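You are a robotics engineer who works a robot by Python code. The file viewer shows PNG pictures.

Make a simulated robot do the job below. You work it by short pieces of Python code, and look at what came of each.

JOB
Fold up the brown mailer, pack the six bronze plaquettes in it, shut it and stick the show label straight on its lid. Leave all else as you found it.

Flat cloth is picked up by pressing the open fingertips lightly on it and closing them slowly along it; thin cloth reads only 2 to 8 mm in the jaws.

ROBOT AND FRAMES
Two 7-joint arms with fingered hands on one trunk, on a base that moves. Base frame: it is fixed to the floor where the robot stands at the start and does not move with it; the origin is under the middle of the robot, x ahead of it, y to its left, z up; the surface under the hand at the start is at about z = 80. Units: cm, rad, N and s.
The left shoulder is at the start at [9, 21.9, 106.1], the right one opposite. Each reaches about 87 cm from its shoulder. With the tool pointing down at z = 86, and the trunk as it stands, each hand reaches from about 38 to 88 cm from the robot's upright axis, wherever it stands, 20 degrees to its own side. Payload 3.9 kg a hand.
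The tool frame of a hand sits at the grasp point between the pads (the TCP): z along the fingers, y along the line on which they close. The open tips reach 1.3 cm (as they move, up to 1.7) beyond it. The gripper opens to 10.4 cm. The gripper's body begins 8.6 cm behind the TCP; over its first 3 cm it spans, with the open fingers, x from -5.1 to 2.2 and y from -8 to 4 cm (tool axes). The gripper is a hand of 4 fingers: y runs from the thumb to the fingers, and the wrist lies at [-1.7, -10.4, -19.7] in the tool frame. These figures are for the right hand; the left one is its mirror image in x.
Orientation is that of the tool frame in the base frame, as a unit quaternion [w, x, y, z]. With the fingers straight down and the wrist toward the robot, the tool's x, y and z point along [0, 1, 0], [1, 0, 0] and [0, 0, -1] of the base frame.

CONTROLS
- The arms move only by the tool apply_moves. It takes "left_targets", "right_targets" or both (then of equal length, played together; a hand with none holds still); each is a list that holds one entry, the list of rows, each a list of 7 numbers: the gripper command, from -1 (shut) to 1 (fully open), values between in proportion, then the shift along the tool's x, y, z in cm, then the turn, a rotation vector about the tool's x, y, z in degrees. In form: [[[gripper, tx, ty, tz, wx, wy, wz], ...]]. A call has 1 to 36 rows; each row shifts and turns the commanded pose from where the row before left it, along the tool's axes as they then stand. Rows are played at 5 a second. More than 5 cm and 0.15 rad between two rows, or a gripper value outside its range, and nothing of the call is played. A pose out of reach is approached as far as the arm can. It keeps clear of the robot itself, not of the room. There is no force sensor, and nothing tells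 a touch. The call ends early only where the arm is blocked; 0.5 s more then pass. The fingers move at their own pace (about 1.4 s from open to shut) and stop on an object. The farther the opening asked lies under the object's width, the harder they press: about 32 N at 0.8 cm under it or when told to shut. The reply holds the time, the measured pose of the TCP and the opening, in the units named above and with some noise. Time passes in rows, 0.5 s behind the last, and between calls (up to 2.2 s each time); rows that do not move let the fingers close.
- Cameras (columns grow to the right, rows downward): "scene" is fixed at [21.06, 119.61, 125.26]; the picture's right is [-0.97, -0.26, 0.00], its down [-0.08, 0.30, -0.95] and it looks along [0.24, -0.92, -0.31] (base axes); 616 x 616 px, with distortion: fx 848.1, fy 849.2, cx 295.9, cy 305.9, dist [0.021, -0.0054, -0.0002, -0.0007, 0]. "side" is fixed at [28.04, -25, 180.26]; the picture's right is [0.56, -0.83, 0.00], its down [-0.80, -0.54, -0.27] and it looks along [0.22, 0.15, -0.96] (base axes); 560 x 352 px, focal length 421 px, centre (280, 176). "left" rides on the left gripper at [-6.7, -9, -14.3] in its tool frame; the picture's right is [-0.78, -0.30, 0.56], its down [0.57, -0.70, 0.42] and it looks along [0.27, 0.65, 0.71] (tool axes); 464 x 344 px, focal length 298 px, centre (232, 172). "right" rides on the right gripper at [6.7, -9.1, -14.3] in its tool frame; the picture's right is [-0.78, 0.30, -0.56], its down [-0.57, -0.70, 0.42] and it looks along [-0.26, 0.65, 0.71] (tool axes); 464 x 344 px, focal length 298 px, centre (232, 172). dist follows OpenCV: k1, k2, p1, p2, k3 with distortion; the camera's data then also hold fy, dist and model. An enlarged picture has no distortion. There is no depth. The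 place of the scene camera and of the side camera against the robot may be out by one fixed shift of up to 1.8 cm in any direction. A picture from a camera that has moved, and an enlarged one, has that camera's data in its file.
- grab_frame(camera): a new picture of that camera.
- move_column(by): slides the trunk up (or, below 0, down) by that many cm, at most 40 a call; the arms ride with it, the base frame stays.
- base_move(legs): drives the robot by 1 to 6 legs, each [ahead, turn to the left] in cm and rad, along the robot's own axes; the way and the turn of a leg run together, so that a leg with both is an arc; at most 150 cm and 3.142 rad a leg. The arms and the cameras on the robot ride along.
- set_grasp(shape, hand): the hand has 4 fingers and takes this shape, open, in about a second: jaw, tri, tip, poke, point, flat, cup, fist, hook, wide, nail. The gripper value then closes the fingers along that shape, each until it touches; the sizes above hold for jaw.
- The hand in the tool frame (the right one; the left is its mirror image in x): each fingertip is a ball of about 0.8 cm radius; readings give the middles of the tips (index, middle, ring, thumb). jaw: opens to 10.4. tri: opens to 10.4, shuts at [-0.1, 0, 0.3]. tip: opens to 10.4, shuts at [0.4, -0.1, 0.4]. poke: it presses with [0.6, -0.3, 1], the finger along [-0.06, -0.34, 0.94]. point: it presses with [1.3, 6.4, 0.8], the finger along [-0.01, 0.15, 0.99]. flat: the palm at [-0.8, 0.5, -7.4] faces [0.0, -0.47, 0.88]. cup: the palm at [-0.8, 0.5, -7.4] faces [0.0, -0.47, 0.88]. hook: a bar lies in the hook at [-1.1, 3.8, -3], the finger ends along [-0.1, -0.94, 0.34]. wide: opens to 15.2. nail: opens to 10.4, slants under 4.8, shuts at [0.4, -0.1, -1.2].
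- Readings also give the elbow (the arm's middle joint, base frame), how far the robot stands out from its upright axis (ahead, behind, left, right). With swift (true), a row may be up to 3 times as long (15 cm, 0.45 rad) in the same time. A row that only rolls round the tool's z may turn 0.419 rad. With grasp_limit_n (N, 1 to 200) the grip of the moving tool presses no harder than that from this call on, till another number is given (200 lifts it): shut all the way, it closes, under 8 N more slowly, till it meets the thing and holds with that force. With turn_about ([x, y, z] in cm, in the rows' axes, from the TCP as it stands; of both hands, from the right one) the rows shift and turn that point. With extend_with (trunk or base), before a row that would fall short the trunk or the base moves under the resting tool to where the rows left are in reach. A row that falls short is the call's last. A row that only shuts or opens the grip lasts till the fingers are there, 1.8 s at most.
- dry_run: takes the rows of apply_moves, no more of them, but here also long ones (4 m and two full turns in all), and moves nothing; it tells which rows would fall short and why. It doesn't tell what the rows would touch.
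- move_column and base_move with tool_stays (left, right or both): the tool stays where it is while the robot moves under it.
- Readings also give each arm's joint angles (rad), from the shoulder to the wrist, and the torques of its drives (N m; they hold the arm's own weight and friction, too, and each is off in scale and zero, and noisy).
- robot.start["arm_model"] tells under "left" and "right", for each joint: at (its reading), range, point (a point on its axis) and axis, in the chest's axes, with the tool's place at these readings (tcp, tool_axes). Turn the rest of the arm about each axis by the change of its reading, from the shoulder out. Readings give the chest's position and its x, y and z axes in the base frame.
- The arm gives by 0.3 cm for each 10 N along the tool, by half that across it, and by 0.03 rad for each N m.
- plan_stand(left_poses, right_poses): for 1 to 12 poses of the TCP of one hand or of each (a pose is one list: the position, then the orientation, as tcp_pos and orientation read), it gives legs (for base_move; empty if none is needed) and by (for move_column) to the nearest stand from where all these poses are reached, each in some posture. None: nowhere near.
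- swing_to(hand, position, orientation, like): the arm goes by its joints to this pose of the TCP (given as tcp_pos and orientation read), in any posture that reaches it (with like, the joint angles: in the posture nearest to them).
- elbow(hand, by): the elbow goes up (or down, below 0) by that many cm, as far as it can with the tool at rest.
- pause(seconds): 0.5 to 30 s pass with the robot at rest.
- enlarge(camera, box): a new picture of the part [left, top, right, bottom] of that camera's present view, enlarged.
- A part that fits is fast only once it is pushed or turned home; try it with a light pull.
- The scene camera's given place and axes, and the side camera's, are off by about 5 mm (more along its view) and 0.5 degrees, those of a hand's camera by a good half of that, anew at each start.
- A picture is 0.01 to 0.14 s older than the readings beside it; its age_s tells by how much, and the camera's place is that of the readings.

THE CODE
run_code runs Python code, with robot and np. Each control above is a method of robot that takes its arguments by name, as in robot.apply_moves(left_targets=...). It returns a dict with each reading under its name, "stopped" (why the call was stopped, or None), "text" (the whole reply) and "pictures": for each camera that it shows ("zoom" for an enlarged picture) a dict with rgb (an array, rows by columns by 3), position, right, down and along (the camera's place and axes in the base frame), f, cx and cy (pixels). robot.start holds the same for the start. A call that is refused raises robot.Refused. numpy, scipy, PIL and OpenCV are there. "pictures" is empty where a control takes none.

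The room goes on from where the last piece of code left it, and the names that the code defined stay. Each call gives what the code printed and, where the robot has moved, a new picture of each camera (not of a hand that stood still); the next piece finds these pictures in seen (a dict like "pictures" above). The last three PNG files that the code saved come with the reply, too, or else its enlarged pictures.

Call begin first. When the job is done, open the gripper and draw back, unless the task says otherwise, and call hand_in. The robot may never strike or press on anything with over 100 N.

Request:
begin()

```text
The code runs in /workdir/runs/start0.
time: 0.0
left_tcp_pos: [59.34, 12.38, 109.66]
left_orientation: [0.0, 0.707, 0.707, 0.0]
left_width: 10.36
left_shape: jaw
left_fingertips: [[-1.18, 5.9, 0.28], [1.03, 6.08, 0.4], [3.58, 5.96, -0.01], [0.01, -5.95, 0.04]]
left_joint angles: [1.278, 0.789, -0.496, 1.854, 0.99, -1.948, 0.942]
left_joint torques: [16.48, 4.81, 9.1, 1.05, -1.11, 0.38, 0.07]
left_elbow: [34.93, 35.26, 105.17]
right_tcp_pos: [52.7, -34.78, 98.93]
right_orientation: [0.0, 0.707, 0.708, 0.0]
right_width: 10.37
right_shape: jaw
right_fingertips: [[1.22, 5.88, 0.3], [-1.14, 6.05, 0.47], [-3.47, 5.91, -0.05], [-0.02, -5.99, 0.15]]
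right_joint angles: [0.478, 0.915, 0.178, 2.161, 0.935, -1.895, 0.487]
right_joint torques: [10.37, 7.57, 4.38, 4.29, -0.87, 0.48, 0.02]
right_elbow: [21.22, -44.09, 91.35]
trunk travel left (down, up): [-50.0, 44.0]
robot x, y, heading: [-0.15, -0.11, -0.002]
stands out: [67.1, 23.5, 42.9, 52.3]
chest position: [0.1, -0.02, 104.78]
chest axes: [[1.0, 0.0, -0.0002], [0.0, 1.0, 0.0001], [0.0002, -0.0001, 1.0]]
at 0 s; pictures: scene, right, left, side
```

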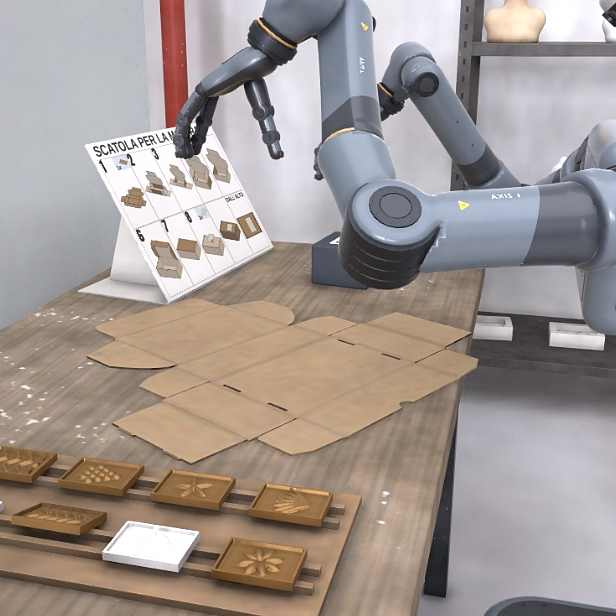

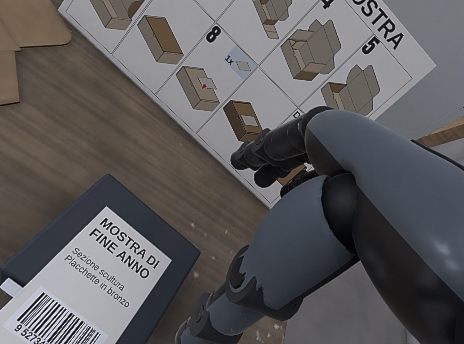

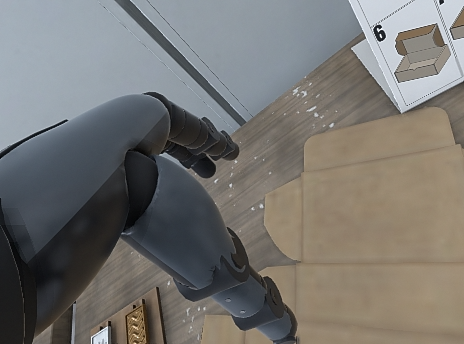

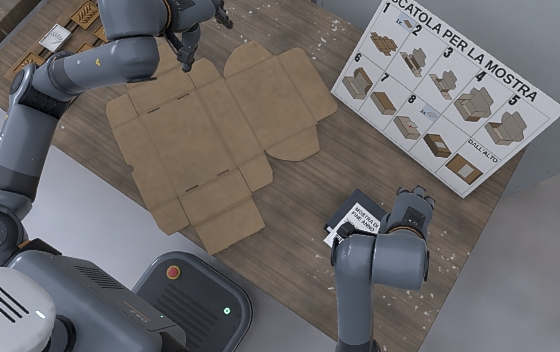

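```python
import json
print(robot.start.keys())
for k,v in robot.start['pictures'].items():
    print(k,{a:(b if a!='rgb' else b.shape) for a,b in v.items()})
print(json.dumps(robot.start['arm_model'],default=str)[:3000])
from PIL import Image
r=robot.enlarge(camera='side',box=[330,0,560,200]); Image.fromarray(r['pictures']['zoom']['rgb']).save('a.png')
print(r['text'])
r=robot.enlarge(camera='side',box=[90,30,350,270]); Image.fromarray(r['pictures']['zoom']['rgb']).save('b.png')
r=robot.enlarge(camera='scene',box=[70,120,290,320]); Image.fromarray(r['pictures']['zoom']['rgb']).save('c.png')
```

```text
dict_keys(['stopped', 'text', 'time', 'left_tcp_pos', 'left_orientation', 'left_width', 'left_shape', 'left_fingertips', 'left_joint angles', 'left_joint torques', 'left_elbow', 'right_tcp_pos', 'right_orientation', 'right_width', 'right_shape', 'right_fingertips', 'right_joint angles', 'right_joint torques', 'right_elbow', 'trunk travel left (down, up)', 'robot x, y, heading', 'stands out', 'chest position', 'chest axes', 'pictures', 'arm_model'])
scene {'position': array([ 21.06, 119.61, 125.26]), 'right': array([-0.9666, -0.2562,  0.    ]), 'down': array([-0.0794,  0.2996, -0.9508]), 'along': array([ 0.2436, -0.919 , -0.3099]), 'f': 848.1, 'cx': 295.9, 'cy': 305.9, 'fy': 849.2, 'dist': array([ 0.021 , -0.0054, -0.0002, -0.0007,  0.    ]), 'model': 'radial', 'age_s': 0.049, 'rgb': (616, 616, 3)}
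right {'position': array([ 43.67, -28.12, 113.32]), 'right': array([ 0.2958, -0.7754,  0.5579]), 'down': array([-0.7005, -0.5732, -0.4251]), 'along': array([ 0.6495, -0.2651, -0.7127]), 'f': 298.4, 'cx': 232.0, 'cy': 172.0, 'age_s': 0.052, 'rgb': (344, 464, 3)}
left {'position': array([ 50.36,   5.78, 124.02]), 'right': array([-0.2964, -0.776 , -0.5568]), 'down': array([-0.7017,  0.5724, -0.4242]), 'along': array([ 0.6479,  0.2649, -0.7142]), 'f': 298.4, 'cx': 232.0, 'cy': 172.0, 'age_s': 0.045, 'rgb': (344, 464, 3)}
side {'position': array([ 28.04, -25.  , 180.26]), 'right': array([ 0.5562, -0.8311,  0.    ]), 'down': array([-0.8004, -0.5356, -0.2691]), 'along': array([ 0.2237,  0.1497, -0.9631]), 'f': 421.0, 'cx': 280.0, 'cy': 176.0, 'age_s': 0.098, 'rgb': (352, 560, 3)}
{"left": {"at": [1.27758, 0.78959, -0.4962, 1.85267, 0.9903, -1.94849, 0.94265], "range": [[-1.15192, 2.96706], [-0.40143, 2.56563], [-2.56563, 2.56563], [0.03491, 2.51327], [-2.86234, 2.86234], [-2.00713, 2.00713], [-3.00197, 3.00197]], "point": [[6.98, 15.36, 0.01], [8.95, 21.88, 1.4], [16.28, 26.43, 0.5], [34.77, 35.17, 0.22], [39.92, 27.95, 7.23], [48.88, 14.14, 24.67], [52.19, 14.14, 20.28]], "axis": [[0.0001, -0.9554, -0.2955], [0.2889, -0.2829, 0.9146], [-0.8449, -0.5246, 0.1046], [0.2585, -0.5715, -0.7789], [-0.2148, 0.752, -0.6231], [-0.6458, -0.588, -0.487], [-0.6018, -0.0006, 0.7987]], "slides": [false, false, false, false, false, false, false], "tcp": [59.32, 12.47, 5.01], "tool_axes": [[-0.0007, 1.0, 0.0002], [1.0, 0.0007, 0.0], [0.0, 0.0002, -1.0]]}, "right": {"at": [0.47892, 0.9142, 0.1782, 2.16037, 0.93637, -1.89455, 0.4866], "range": [[-1.15192, 2.96706], [-0.40143, 2.56563], [-2.56563, 2.56563], [0.03491, 2.51327], [-2.86234, 2.86234], [-2.00713, 2.00713], [-3.00197, 3.00197]], "point":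 [[6.98, -15.35, 0.01], [7.93, -22.23, 0.23], [11.2, -28.87, -4.3], [21.28, -44.28, -13.2], [28.79, -41.3, -5.29], [42.15, -36.45, 14.02], [45.46, -36.45, 9.63]], "axis": [[-0.0001, -0.9553, 0.2956], [-0.8874, -0.1362, -0.4405], [0.3767, -0.765, -0.5224], [-0.4188, -0.6437, 0.6405], [0.4773, 0.4441, 0.7583], [0.3739, -0.8835, 0.282], [0.602, -0.0001, -0.7985]], "slides": [false, false, false, false, false, false, false], "tcp": [52.6, -34.77, -5.63], "tool_axes": [[-0.0006, 1.0, -0.0006], [1.0, 0.0006, 0.0002], [0.0002, -0.0006, -1.0]]}}
1.76 times; it has an f, cx and cy of its own
at 0 s; pictures: a.png, b.png, c.png
```

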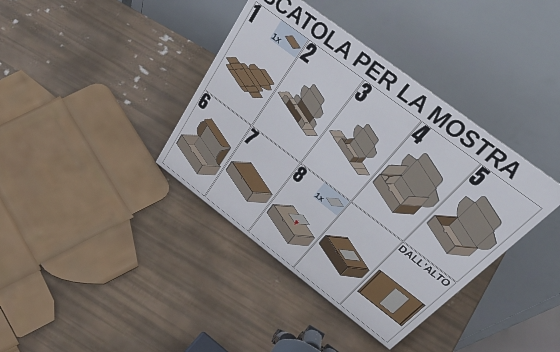

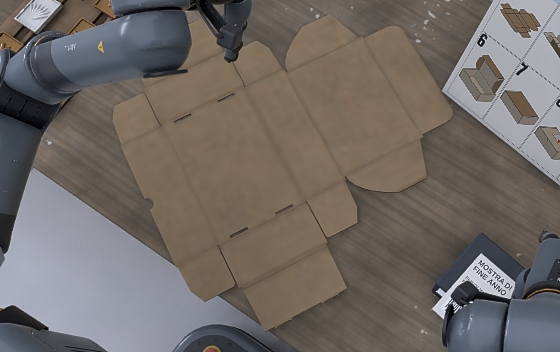

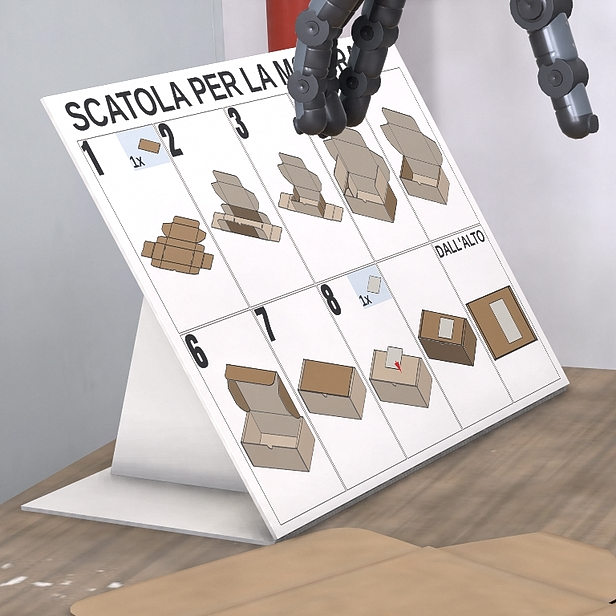

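```python
def Z(cam,box,name=None):
    r=robot.enlarge(camera=cam,box=box); p=r['pictures']['zoom']
    if name: Image.fromarray(p['rgb']).save(name)
    return p
Z('scene',[110,140,210,240],'a.png')
Z('scene',[140,200,260,310],'b.png')
Z('scene',[160,140,260,240],'c.png')
```

```text
at 0 s; pictures: a.png, b.png, c.png
```

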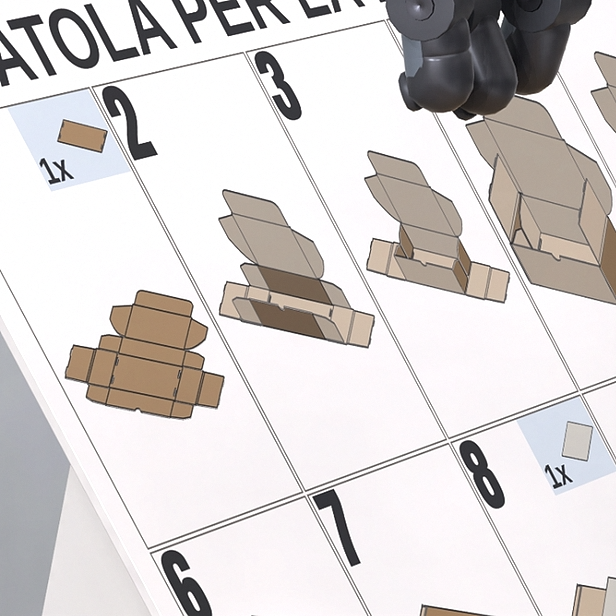

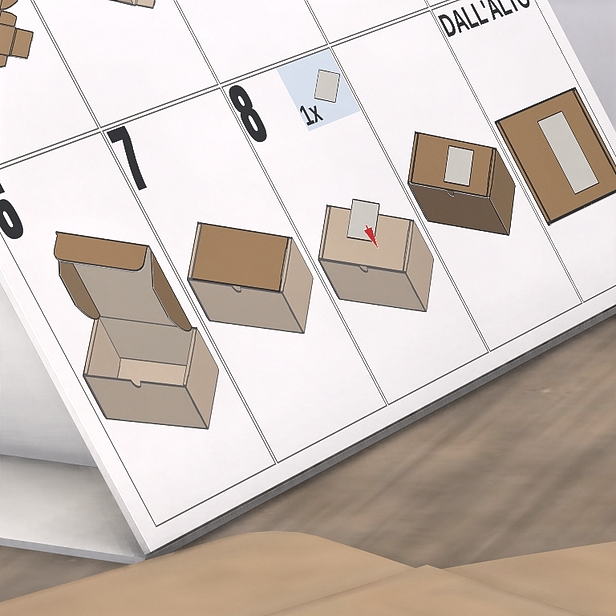

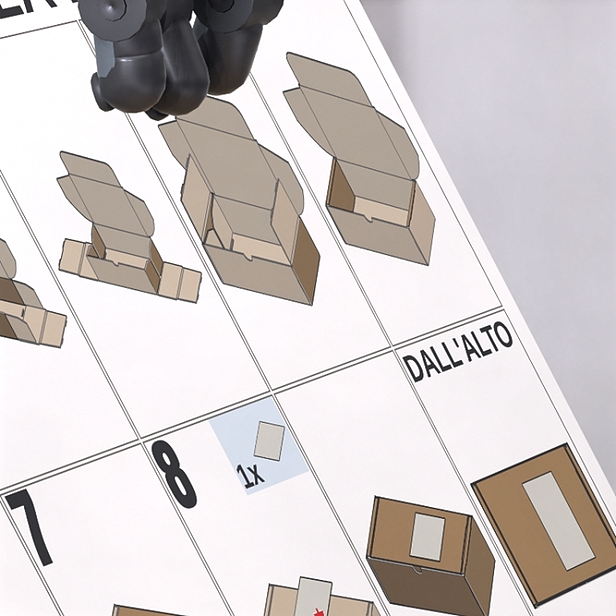

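```python
Z('right',[200,0,440,180],'a.png')
Z('right',[0,160,240,344],'b.png')
Z('scene',[0,380,380,616],'c.png')
```

```text
at 0 s; pictures: a.png, b.png, c.png
```

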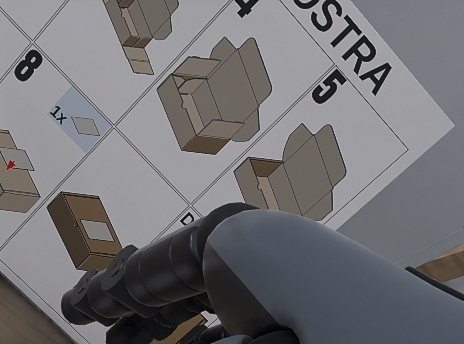

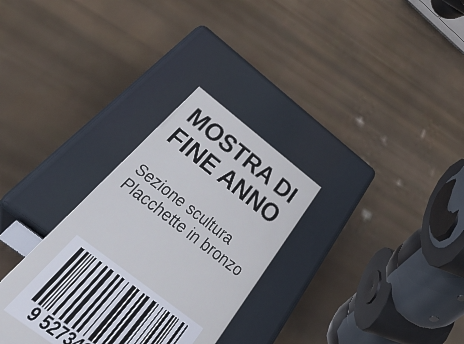

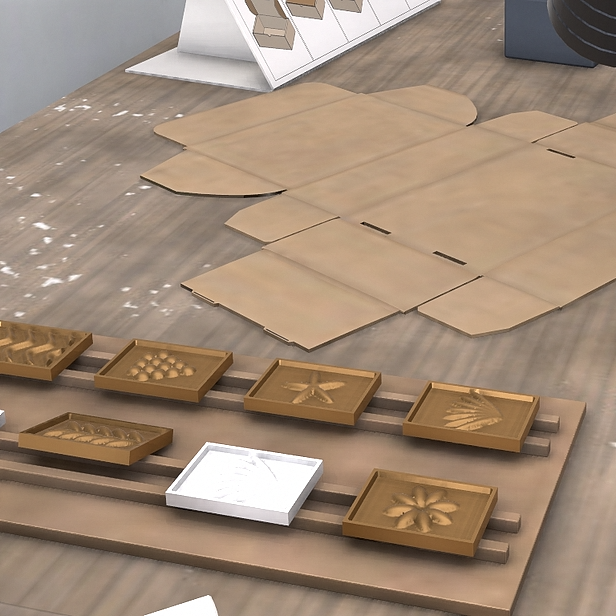

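```python
import cv2
from scipy.spatial.transform import Rotation as Rot
np.set_printoptions(precision=2,suppress=True,linewidth=150)
ST=dict(robot.start)
def upd(r):
    for k,v in r.items():
        if k not in('pictures','text'): ST[k]=v
    return r
def q2R(q): return Rot.from_quat([q[1],q[2],q[3],q[0]]).as_matrix()
def R2q(R):
    q=Rot.from_matrix(R).as_quat(); return [q[3],q[0],q[1],q[2]]
def pose(h): return np.array(ST[h+'_tcp_pos'],float), q2R(ST[h+'_orientation'])
def ray(p,u,v):
    fy=p.get('fy',p['f'])
    x=(u-p['cx'])/p['f']; y=(v-p['cy'])/fy
    if p.get('dist') is not None:
        K=np.array([[p['f'],0,p['cx']],[0,fy,p['cy']],[0,0,1.]])
        x,y=cv2.undistortPoints(np.array([[[u,v]]],float),K,np.array(p['dist'],float))[0,0]
    d=np.array(p['right'])*x+np.array(p['down'])*y+np.array(p['along'])
    return np.array(p['position'],float),d/np.linalg.norm(d)
def onz(p,u,v,z=80):
    o,d=ray(p,u,v); return o+d*(z-o[2])/d[2]
def proj(p,P):
    P=np.atleast_2d(np.array(P,float))-np.array(p['position'])
    x=P@np.array(p['right']); y=P@np.array(p['down']); z=P@np.array(p['along'])
    x=x/z;y=y/z
    if p.get('dist') is not None:
        k1,k2,p1,p2,k3=p['dist']; r2=x*x+y*y; s=1+k1*r2+k2*r2*r2+k3*r2**3
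        x,y=x*s+2*p1*x*y+p2*(r2+2*x*x), y*s+p1*(r2+2*y*y)+2*p2*x*y
    return np.c_[x*p['f']+p['cx'],y*p.get('fy',p['f'])+p['cy']]
def tri(obs):
    A=np.zeros((3,3));b=np.zeros(3)
    rs=[ray(*o) for o in obs]
    for o,d in rs:
        M=np.eye(3)-np.outer(d,d);A+=M;b+=M@o
    P=np.linalg.solve(A,b)
    return P,[np.linalg.norm(np.cross(P-o,d)) for o,d in rs]
def ortho(p,x0,x1,y0,y1,z=80,s=12,grid=True):
    # top view: picture up = +x, picture left = +y
    H=int((x1-x0)*s);W=int((y1-y0)*s)
    xs=x1-(np.arange(H)+.5)/s; ys=y1-(np.arange(W)+.5)/s
    X,Y=np.meshgrid(xs,ys,indexing='ij')
    uv=proj(p,np.c_[X.ravel(),Y.ravel(),np.full(X.size,z)]).reshape(H,W,2).astype(np.float32)
    im=cv2.remap(np.ascontiguousarray(p['rgb']),uv[...,0]-.5,uv[...,1]-.5,cv2.INTER_CUBIC)
    if grid:
        for x in range(int(np.ceil(x0/5))*5,int(x1)+1,5):
            r=int((x1-x)*s); cv2.putText(im,str(x),(2,r+4),0,.4,(255,255,0),1)
            for y in range(int(np.ceil(y0/5))*5,int(y1)+1,5):
                c=int((y1-y)*s); cv2.drawMarker(im,(c,r),(0,255,255),0,5,1)
        for y in range(int(np.ceil(y0/5))*5,int(y1)+1,5):
            c=int((y1-y)*s); cv2.putText(im,str(y),(c-8,12),0,.4,(255,255,0),1)
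    return im
def save(im,n): Image.fromarray(im).save(n)
p=Z('side',[90,30,350,270])
save(ortho(p,20,95,-35,45,s=12),'a.png')
save(ortho(robot.start['pictures']['scene'],20,95,-35,65,s=10),'b.png')
save(ortho(robot.start['pictures']['side'],15,105,-65,75,s=8),'c.png')
```

```text
at 0 s; pictures: a.png, b.png, c.png
```

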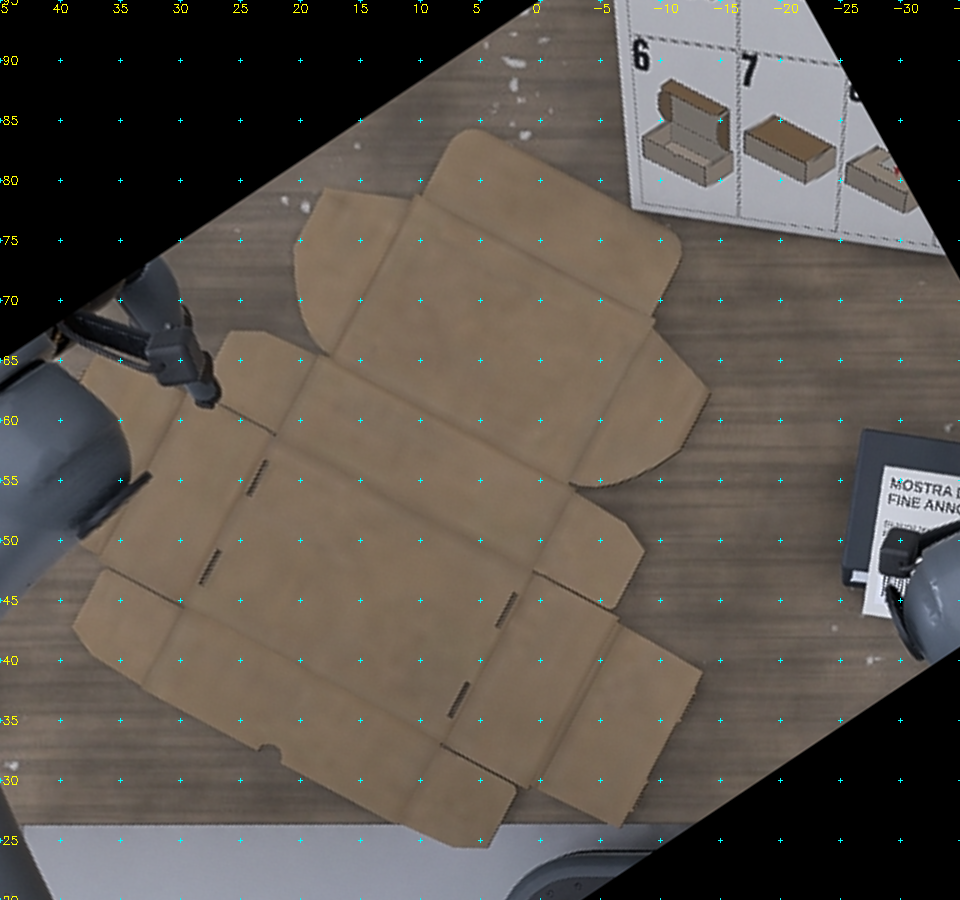

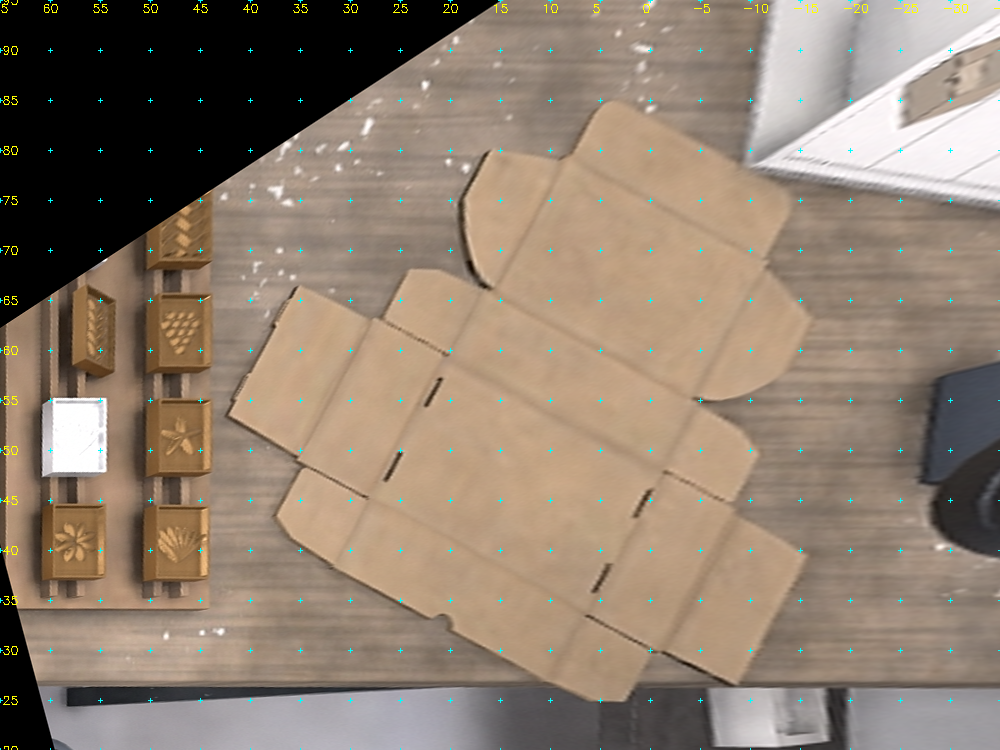

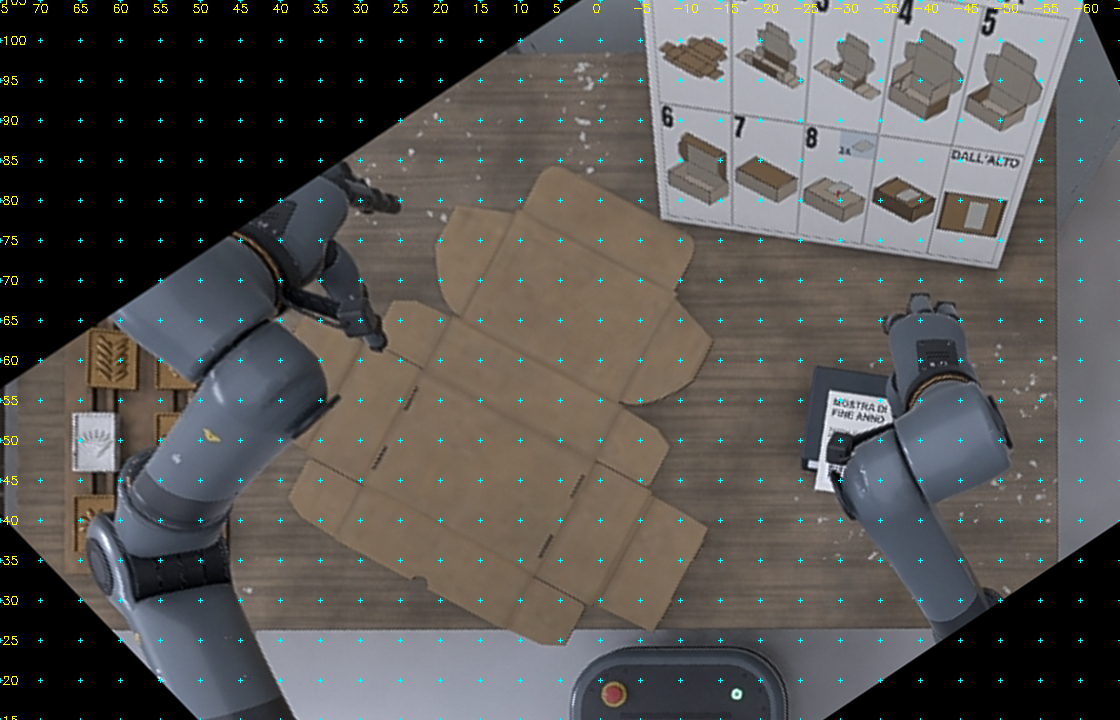

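```python
CMD={h:pose(h) for h in('left','right')}
GR={'left':1.0,'right':1.0}
def sync(h=None):
    for k in ([h] if h else ['left','right']): CMD[k]=pose(k)
def interp(p0,R0,p1,R1,n):
    rv=Rot.from_matrix(R0.T@R1).as_rotvec()
    return [(p0+(p1-p0)*(i/n),R0@Rot.from_rotvec(rv*i/n).as_matrix()) for i in range(1,n+1)]
def nsteps(p0,R0,p1,R1,v,w):
    return max(1,int(np.ceil(max(np.linalg.norm(p1-p0)/v,Rot.from_matrix(R0.T@R1).magnitude()/w)-1e-6)))
def torows(h,seq,start=None):
    p,R=start or CMD[h]; rows=[]
    for p1,R1,g in seq:
        t=R.T@(p1-p); w=np.degrees(Rot.from_matrix(R.T@R1).as_rotvec())
        rows.append([float(g)]+[float(a) for a in t]+[float(a) for a in w]); p,R=p1,R1
    return rows
def path(h,wps,v=3,w=0.13,start=None):
    p,R=start or CMD[h]; g=GR[h]; seq=[]
    for wp in wps:
        p1=np.array(wp[0],float) if wp[0] is not None else p
        R1=wp[1] if len(wp)>1 and wp[1] is not None else R
        g1=wp[2] if len(wp)>2 and wp[2] is not None else g
        n=nsteps(p,R,p1,R1,v,w)
        for i,(a,b) in enumerate(interp(p,R,p1,R1,n)): seq.append((a,b,g+(g1-g)*(i+1)/n))
        p,R,g=p1,R1,g1
    return seq
def err(h):
    p,R=pose(h); return p-CMD[h][0], np.degrees(Rot.from_matrix(R@CMD[h][1].T).as_rotvec())
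def play(left=None,right=None,quiet=False,**kw):
    S={k:list(s) for k,s in(('left',left),('right',right)) if s}
    n=max(len(s) for s in S.values())
    for k in S: S[k]+= [S[k][-1]]*(n-len(S[k]))
    ok=True
    for i in range(0,n,36):
        a={k+'_targets':[torows(k,s[i:i+36])] for k,s in S.items()}
        r=upd(robot.apply_moves(**a,**kw))
        for k,s in S.items():
            e=s[i:i+36][-1]; CMD[k]=(e[0],e[1]); GR[k]=e[2]
        if r['stopped']:
            print('STOPPED:',r['stopped']); print(r['text'][:400]); ok=False
            for k in S: print(k,'err',*err(k)); sync(k)
            break
    if not quiet:
        for k in S: print(k,'tcp',pose(k)[0],'err',*err(k),'w',ST[k+'_width'],'j',np.array(ST[k+'_joint angles']))
    return ok
def go(h,*wps,v=3,w=0.13,**kw): return play(**{h:path(h,wps,v,w)},**kw)
def dry(h,*wps,v=5,w=.15):
    p,R=CMD[h]; seq=[]
    for wp in wps:
        p=np.array(wp[0],float) if wp[0] is not None else p
        R=wp[1] if len(wp)>1 and wp[1] is not None else R
        seq.append((p,R,GR[h]))
    r=robot.dry_run(**{h+'_targets':[torows(h,seq)]}); return r
def shape(h,s):
    r=upd(robot.set_grasp(shape=s,hand=h)); GR[h]=1.0; return r
def grip(h,g,**kw):
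    return play(**{h:[(CMD[h][0],CMD[h][1],g)]},**kw)
def tips(h):
    p,R=pose(h); return p+np.array(ST[h+'_fingertips'])@R.T
R0=np.array([[0,1,0],[1,0,0],[0,0,-1.]])
def Rz(a): return Rot.from_euler('z',a,degrees=True).as_matrix()
def Ry(a): return Rot.from_euler('y',a,degrees=True).as_matrix()
def Rx(a): return Rot.from_euler('x',a,degrees=True).as_matrix()
def ZP(cam,P,half,name=None):
    p0=robot.start['pictures'][cam] if cam in('scene','side') else robot.grab_frame(camera=cam)['pictures'][cam]
    H,W=p0['rgb'].shape[:2]; u,v=proj(p0,P)[0]; hh=half*H/W
    u=np.clip(u,half,W-half); v=np.clip(v,hh,H-hh)
    return Z(cam,[int(u-half),int(v-hh),int(u+half),int(v+hh)],name)
def tile(ims,nc,name,sz=None):
    h=max(i.shape[0] for i in ims);w=max(i.shape[1] for i in ims);nr=-(-len(ims)//nc)
    o=np.zeros((h*nr,w*nc,3),np.uint8)
    for k,i in enumerate(ims): o[k//nc*h:k//nc*h+i.shape[0],k%nc*w:k%nc*w+i.shape[1]]=i
    save(o,name)
ims=[]
def look(t):
    p=Z('scene',[150,0,330,180]); im=p['rgb'].copy()
    for u,v in proj(p,tips('left')): cv2.circle(im,(int(u),int(v)),4,(255,0,0),-1)
    cv2.putText(im,t,(10,600),0,1,(255,0,0),2); ims.append(im); print(t,ST['left_width'],ST['left_fingertips'])
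look('jaw')
shape('left','nail'); look('nail1')
grip('left',-0.2,quiet=True); look('nail-.2')
grip('left',-1,quiet=True); look('nail-1')
tile(ims,2,'a.png'); ims=[]
for s in ['point','poke','flat','hook']:
    shape('left',s); look(s)
tile(ims,2,'b.png')
```

```text
jaw 10.36 [[-1.18, 5.9, 0.28], [1.03, 6.08, 0.4], [3.58, 5.96, -0.01], [0.01, -5.95, 0.04]]
nail1 9.83 [[-1.16, 5.79, 0.27], [1.06, -0.28, -4.07], [3.02, -0.77, -4.81], [0.01, -5.95, 0.04]]
nail-.2 4.09 [[-1.01, 2.69, -1.21], [1.09, -0.39, -4.47], [2.99, -0.68, -5.4], [-0.02, -2.91, -1.29]]
nail-1 0.0 [[-0.68, 0.36, -1.13], [1.09, -0.39, -4.47], [2.99, -0.68, -5.4], [-0.02, -0.86, -1.36]]
point 0.0 [[-1.32, 6.6, -0.1], [1.06, -0.83, -5.08], [2.99, -1.04, -5.58], [-1.93, 3.31, -2.79]]
poke 0.0 [[-0.58, -0.52, 0.1], [1.03, -0.21, -4.28], [3.01, -0.58, -5.11], [-1.74, 0.22, -3.34]]
flat 0.0 [[-1.63, 8.99, -1.68], [1.11, 10.32, -1.66], [3.73, 8.85, -1.45], [-4.41, 5.29, -4.48]]
hook 3.99 [[-1.08, 3.68, -1.43], [1.09, 4.02, -0.91], [3.32, 3.68, -1.3], [-5.02, 4.85, -4.16]]
at 10 s; pictures: scene, left, side, a.png, b.png
```

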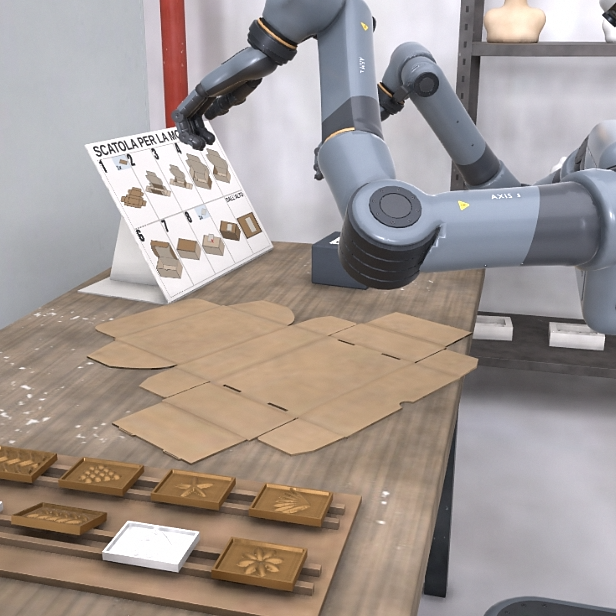

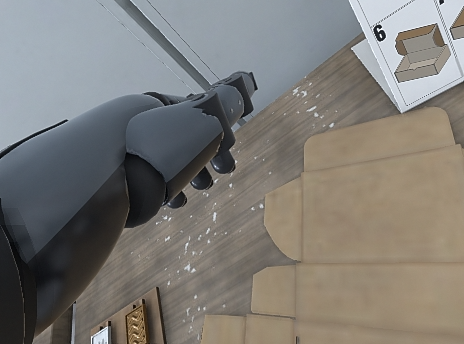

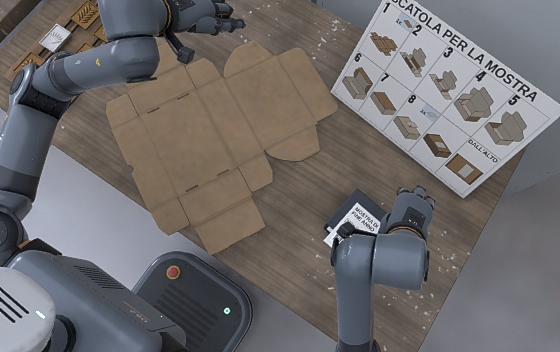

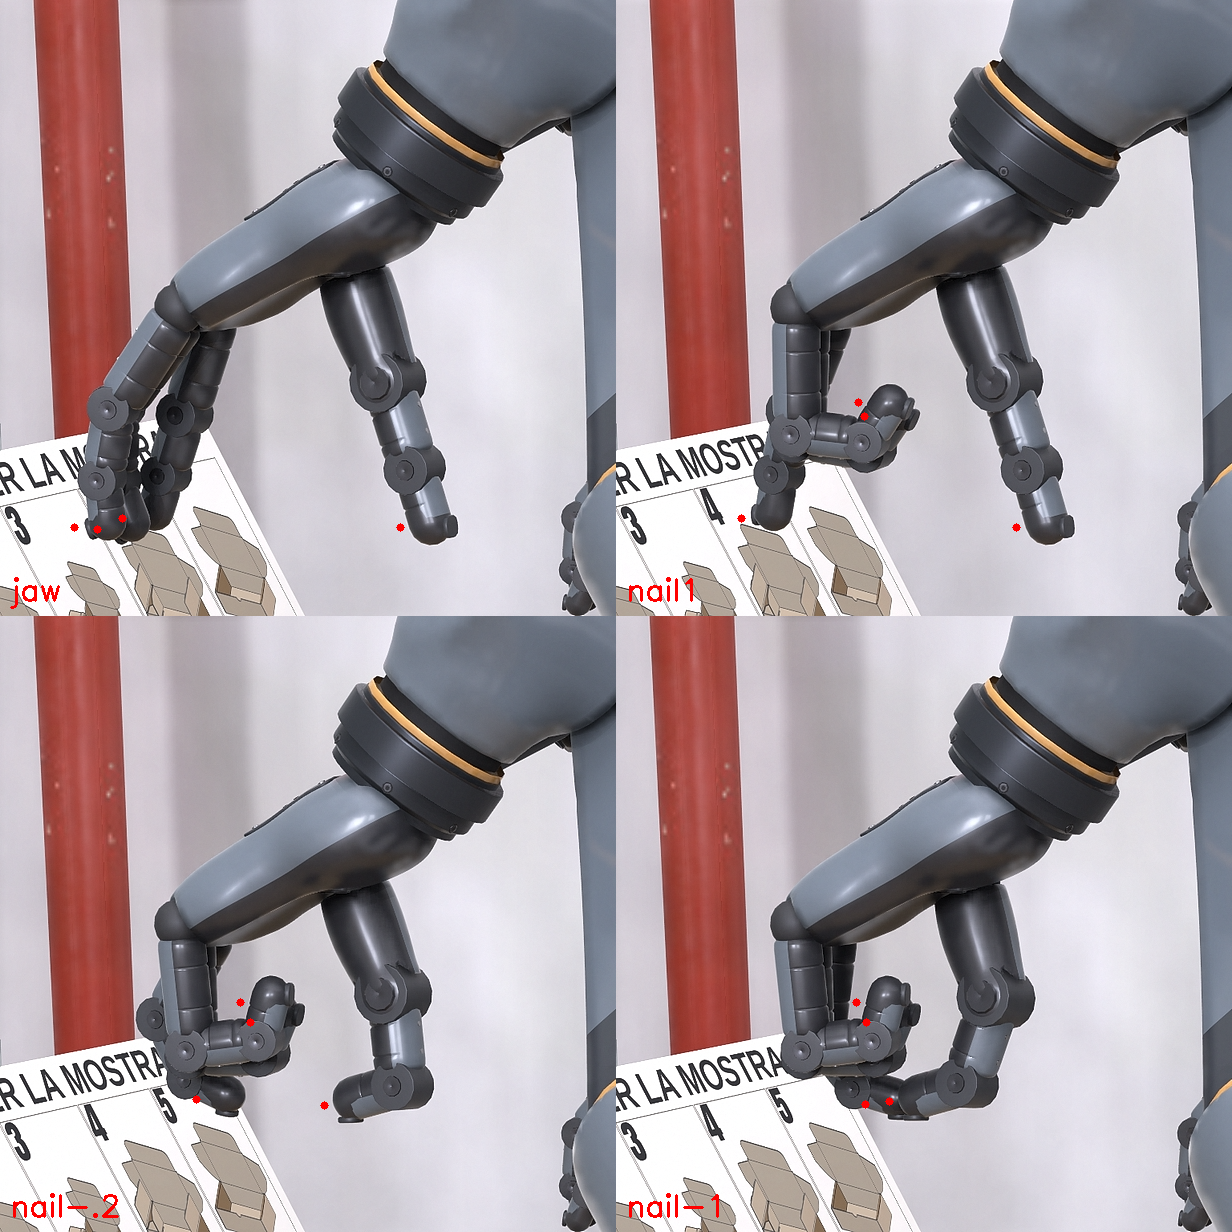

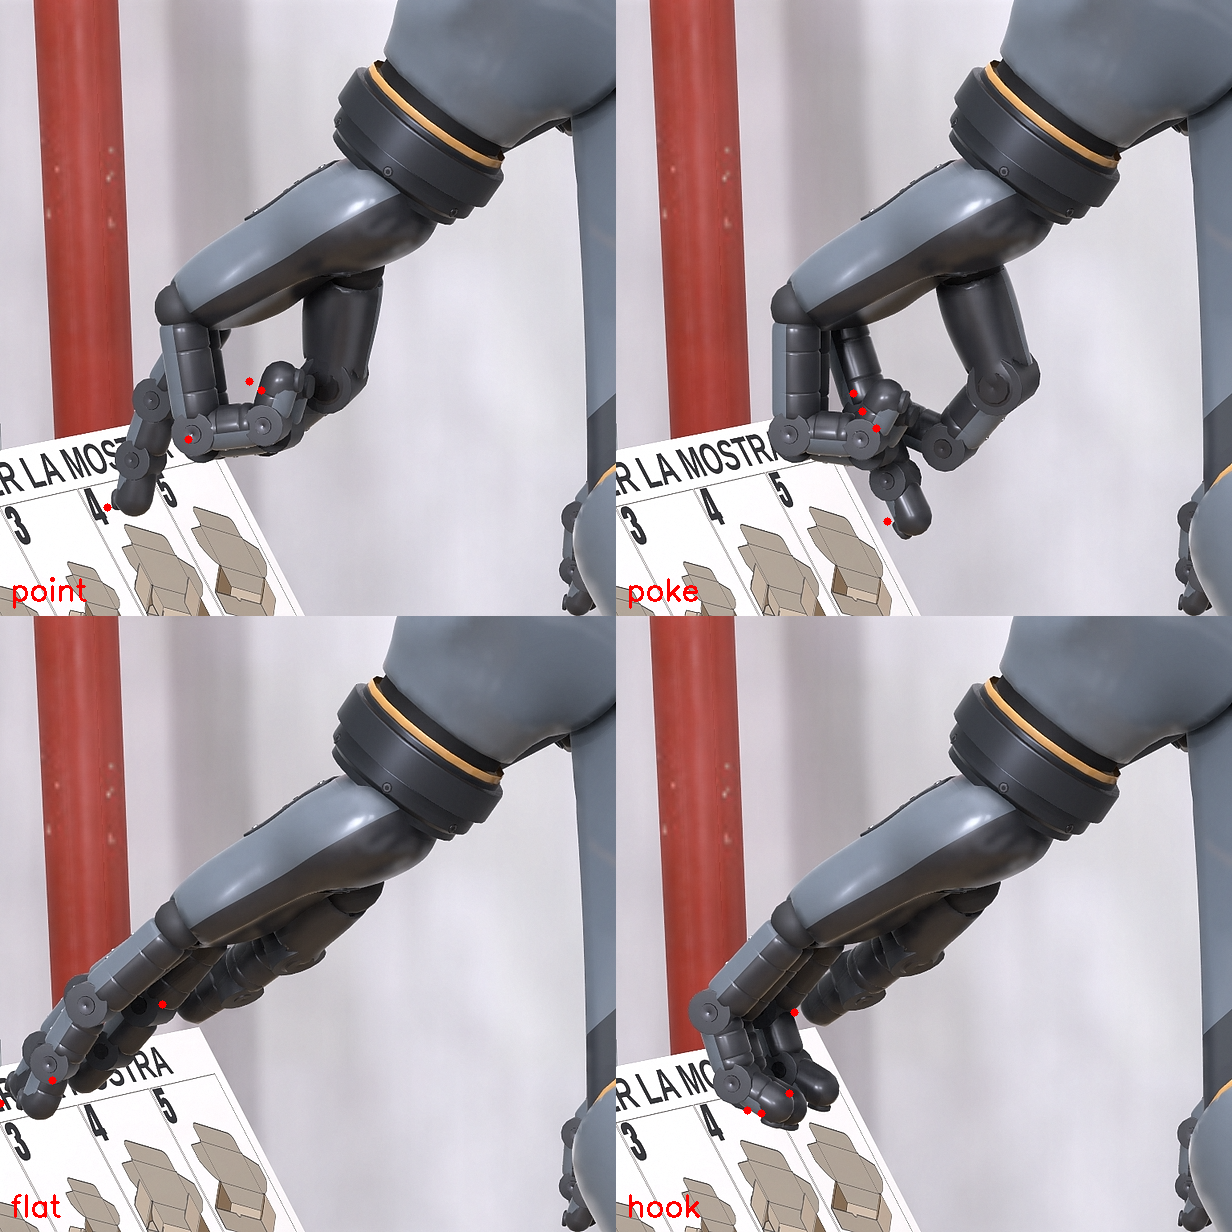

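```python
shape('left','nail')
upd(robot.move_column(by=15)); sync()
print(pose('left')[0],pose('right')[0],ST['chest position'])
go('left',([58,42,102],R0))
ims=[]
for g in [0.4,0.1,-0.2,-0.6]:
    grip('left',g,quiet=True)
    p=ZP('scene',tips('left')[[0,3]].mean(0)+[-1.1,0,1],60); im=p['rgb'].copy()
    for u,v in proj(p,tips('left')): cv2.circle(im,(int(u),int(v)),4,(255,0,0),-1)
    ims.append(im); print(g,ST['left_width'],ST['left_fingertips'])
tile(ims,2,'a.png')
Z('scene',[0,440,200,616],'b.png')
```

```text
[ 59.43  12.5  124.55] [ 52.67 -34.83 114.05] [0.16, 0.05, 119.78]
left tcp [ 58.11  42.04 102.27] err [0.11 0.04 0.27] [-0.  0.  0.] w 9.18 j [ 0.25  1.4  -0.14  1.93  1.16 -1.14  0.5 ]
0.4 7.4 [[-1.07, 4.31, 0.38], [1.09, -0.28, -4.57], [2.95, -0.7, -5.44], [0.04, -4.46, 0.31]]
0.1 5.82 [[-0.98, 3.14, -0.5], [1.08, -0.28, -4.77], [2.95, -0.66, -5.66], [0.02, -3.3, -0.6]]
-0.2 4.15 [[-1.05, 2.7, -1.21], [1.11, -0.32, -4.64], [2.97, -0.63, -5.37], [-0.07, -2.82, -1.32]]
-0.6 2.14 [[-0.87, 1.78, -1.21], [1.12, -0.29, -4.47], [2.98, -0.71, -5.44], [-0.08, -1.92, -1.29]]
at 22 s; pictures: scene, right, left, side, a.png, b.png
```

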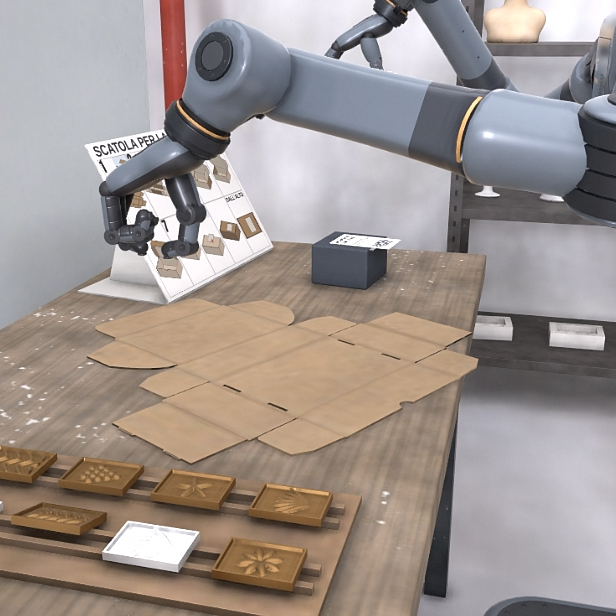

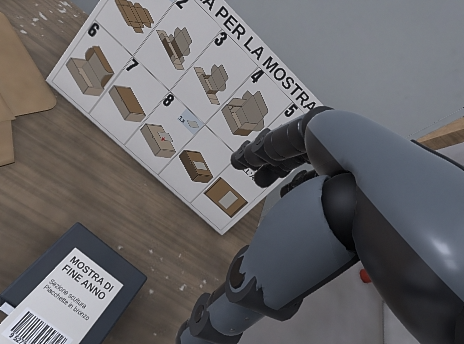

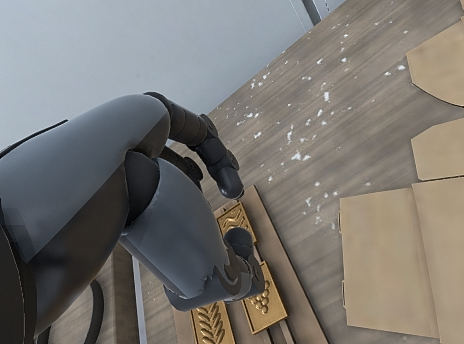

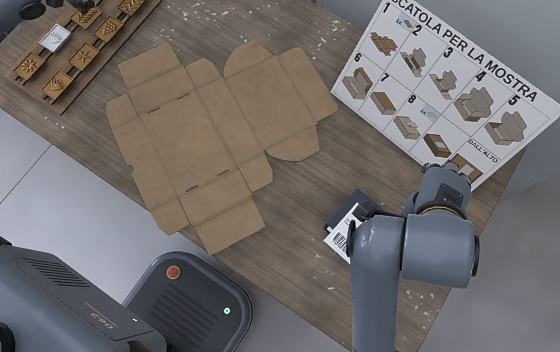

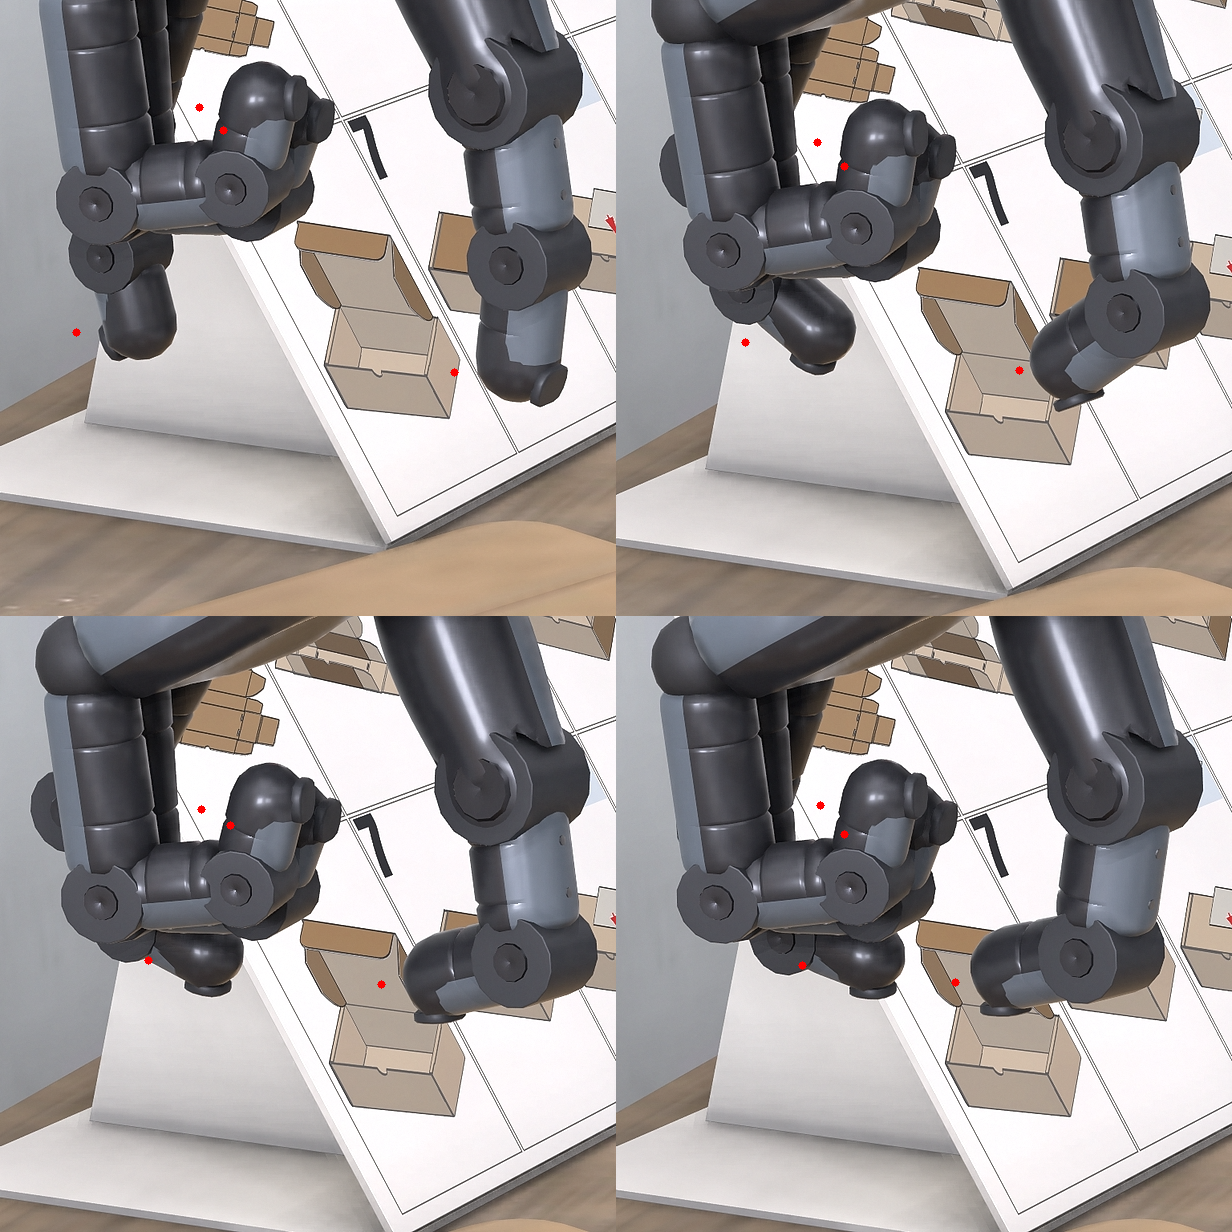

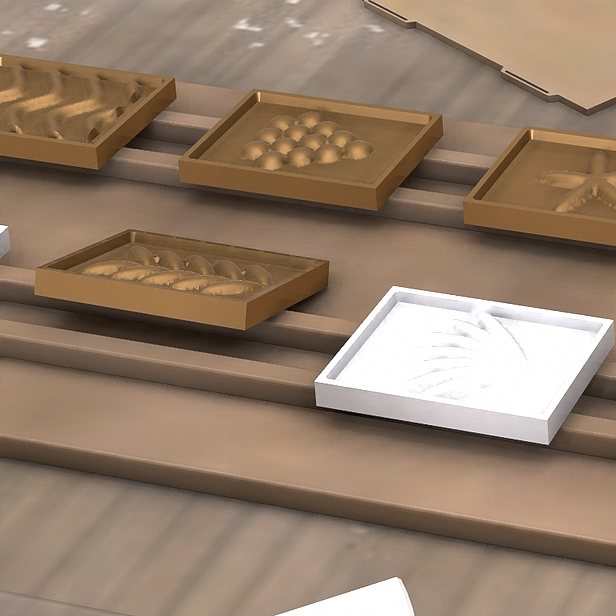

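```python
from scipy.optimize import least_squares
AM=robot.start['arm_model']
def fk(h,q,chest=None,full=False):
    m=AM[h]; R=np.eye(3); t=np.zeros(3); pts=[];axs=[]
    for i in range(7):
        a=np.array(m['axis'][i]);a=a/np.linalg.norm(a); c=np.array(m['point'][i])
        pts.append(R@c+t); axs.append(R@a)
        Ri=Rot.from_rotvec(a*(q[i]-m['at'][i])).as_matrix()
        t=R@(c-Ri@c)+t; R=R@Ri
    C,CA=chest if chest is not None else (np.array(ST['chest position']),np.array(ST['chest axes']).T)
    p=C+CA@(R@np.array(m['tcp'])+t); Rt=CA@R@np.array(m['tool_axes']).T
    if full: return p,Rt,np.array([C+CA@x for x in pts]),np.array([CA@x for x in axs])
    return p,Rt
for h in('left','right'):
    p,R=fk(h,ST[h+'_joint angles']); print(p,pose(h)[0],np.degrees(Rot.from_matrix(R@pose(h)[1].T).magnitude()))
def ik(h,p,R,q0=None,chest=None,it=60):
    rg=np.array(AM[h]['range']); q=np.array(q0 if q0 is not None else ST[h+'_joint angles'],float); mid=rg.mean(1); hw=(rg[:,1]-rg[:,0])/2
    for k in range(it):
        p1,R1,pts,axs=fk(h,q,chest,True)
        e=np.r_[(np.array(p)-p1)/30,Rot.from_matrix(R@R1.T).as_rotvec()]
        J=np.r_[np.cross(axs,p1-pts).T/30,axs.T]
        Jp=J.T@np.linalg.inv(J@J.T+1e-3*np.eye(6))
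        s=(q-mid)/hw
        dq=Jp@e+(np.eye(7)-np.linalg.pinv(J)@J)@(-0.3*s**7)*(k<it-10)
        dq*=min(1,0.3/ (np.abs(dq).max()+1e-9)); q=np.clip(q+dq,rg[:,0]+.02,rg[:,1]-.02)
    p1,R1,pts,axs=fk(h,q,chest,True)
    return q,np.linalg.norm(p1-p),np.degrees(Rot.from_matrix(R@R1.T).magnitude()),np.min(np.minimum(q-rg[:,0],rg[:,1]-q)),pts
shape('left','point'); shape('right','point')
CAL=[]
Rc=Ry(-25)@R0
def tcp_for(h,P,R,k=0): return np.array(P,float)-R@np.array(ST[h+'_fingertips'][k])
sets=[([66,30,90],[62,-14,92]),([50,22,88],[50,-8,88]),([72,20,100],[70,-4,104]),([56,36,96],[58,5,90])]
for a,b in sets:
    print(ik('left',tcp_for('left',a,Rc),Rc)[:4], ik('right',tcp_for('right',b,Rc),Rc)[:4])
```

```text
[ 58.21  41.99 102.26] [ 58.1   42.03 102.29] 0.05642181915593911
[ 52.72 -34.74 114.07] [ 52.49 -34.76 113.96] 0.023547512771705578
(array([-0.02,  0.87, -0.37,  1.93,  0.01, -0.65,  0.91]), np.float64(4.263256414560601e-14), np.float64(2.0275228207164114e-14), np.float64(0.5879689128333314)) (array([ 0.02,  0.51, -0.57,  2.09, -0.33, -1.01,  0.89]), np.float64(2.9777166713245526e-14), np.float64(8.070463352606976e-15), np.float64(0.42554753351165253))
(array([-0.46,  0.88, -0.48,  2.29, -0.55, -0.73,  1.25]), np.float64(1.464821375527116e-14), np.float64(6.127546295092733e-14), np.float64(0.2186660414401671)) (array([-0.25,  0.49, -0.83,  2.2 , -0.77, -1.02,  1.1 ]), np.float64(1.517719948885615e-14), np.float64(2.9068096866714665e-14), np.float64(0.31116622897532364))
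(array([ 0.44,  0.9 , -0.62,  1.95,  0.12, -0.99,  1.04]), np.float64(0.0), np.float64(2.3002067043365265e-14), np.float64(0.5658957157515683)) (array([ 0.67,  0.54, -0.8 ,  1.92, -0.05, -1.35,  1.09]), np.float64(2.7418687836503485e-14), np.float64(2.0606480416255416e-14), np.float64(0.5884908559565598))
(array([-0.5 ,  1.04,  0.03,  2.27,  0.21, -0.59,  0.85]), np.float64(2.1316282072803006e-14), np.float64(8.867551747338188e-15), np.float64(0.24398140162367055)) (array([ 0.3 ,  0.28, -1.05,  1.84, -0.61, -1.31,  1.24]), np.float64(1.8888153546236397e-14), np.float64(2.8325116518960716e-14), np.float64(0.6700564872211734))
at 25 s; pictures: scene, right, left, side
```

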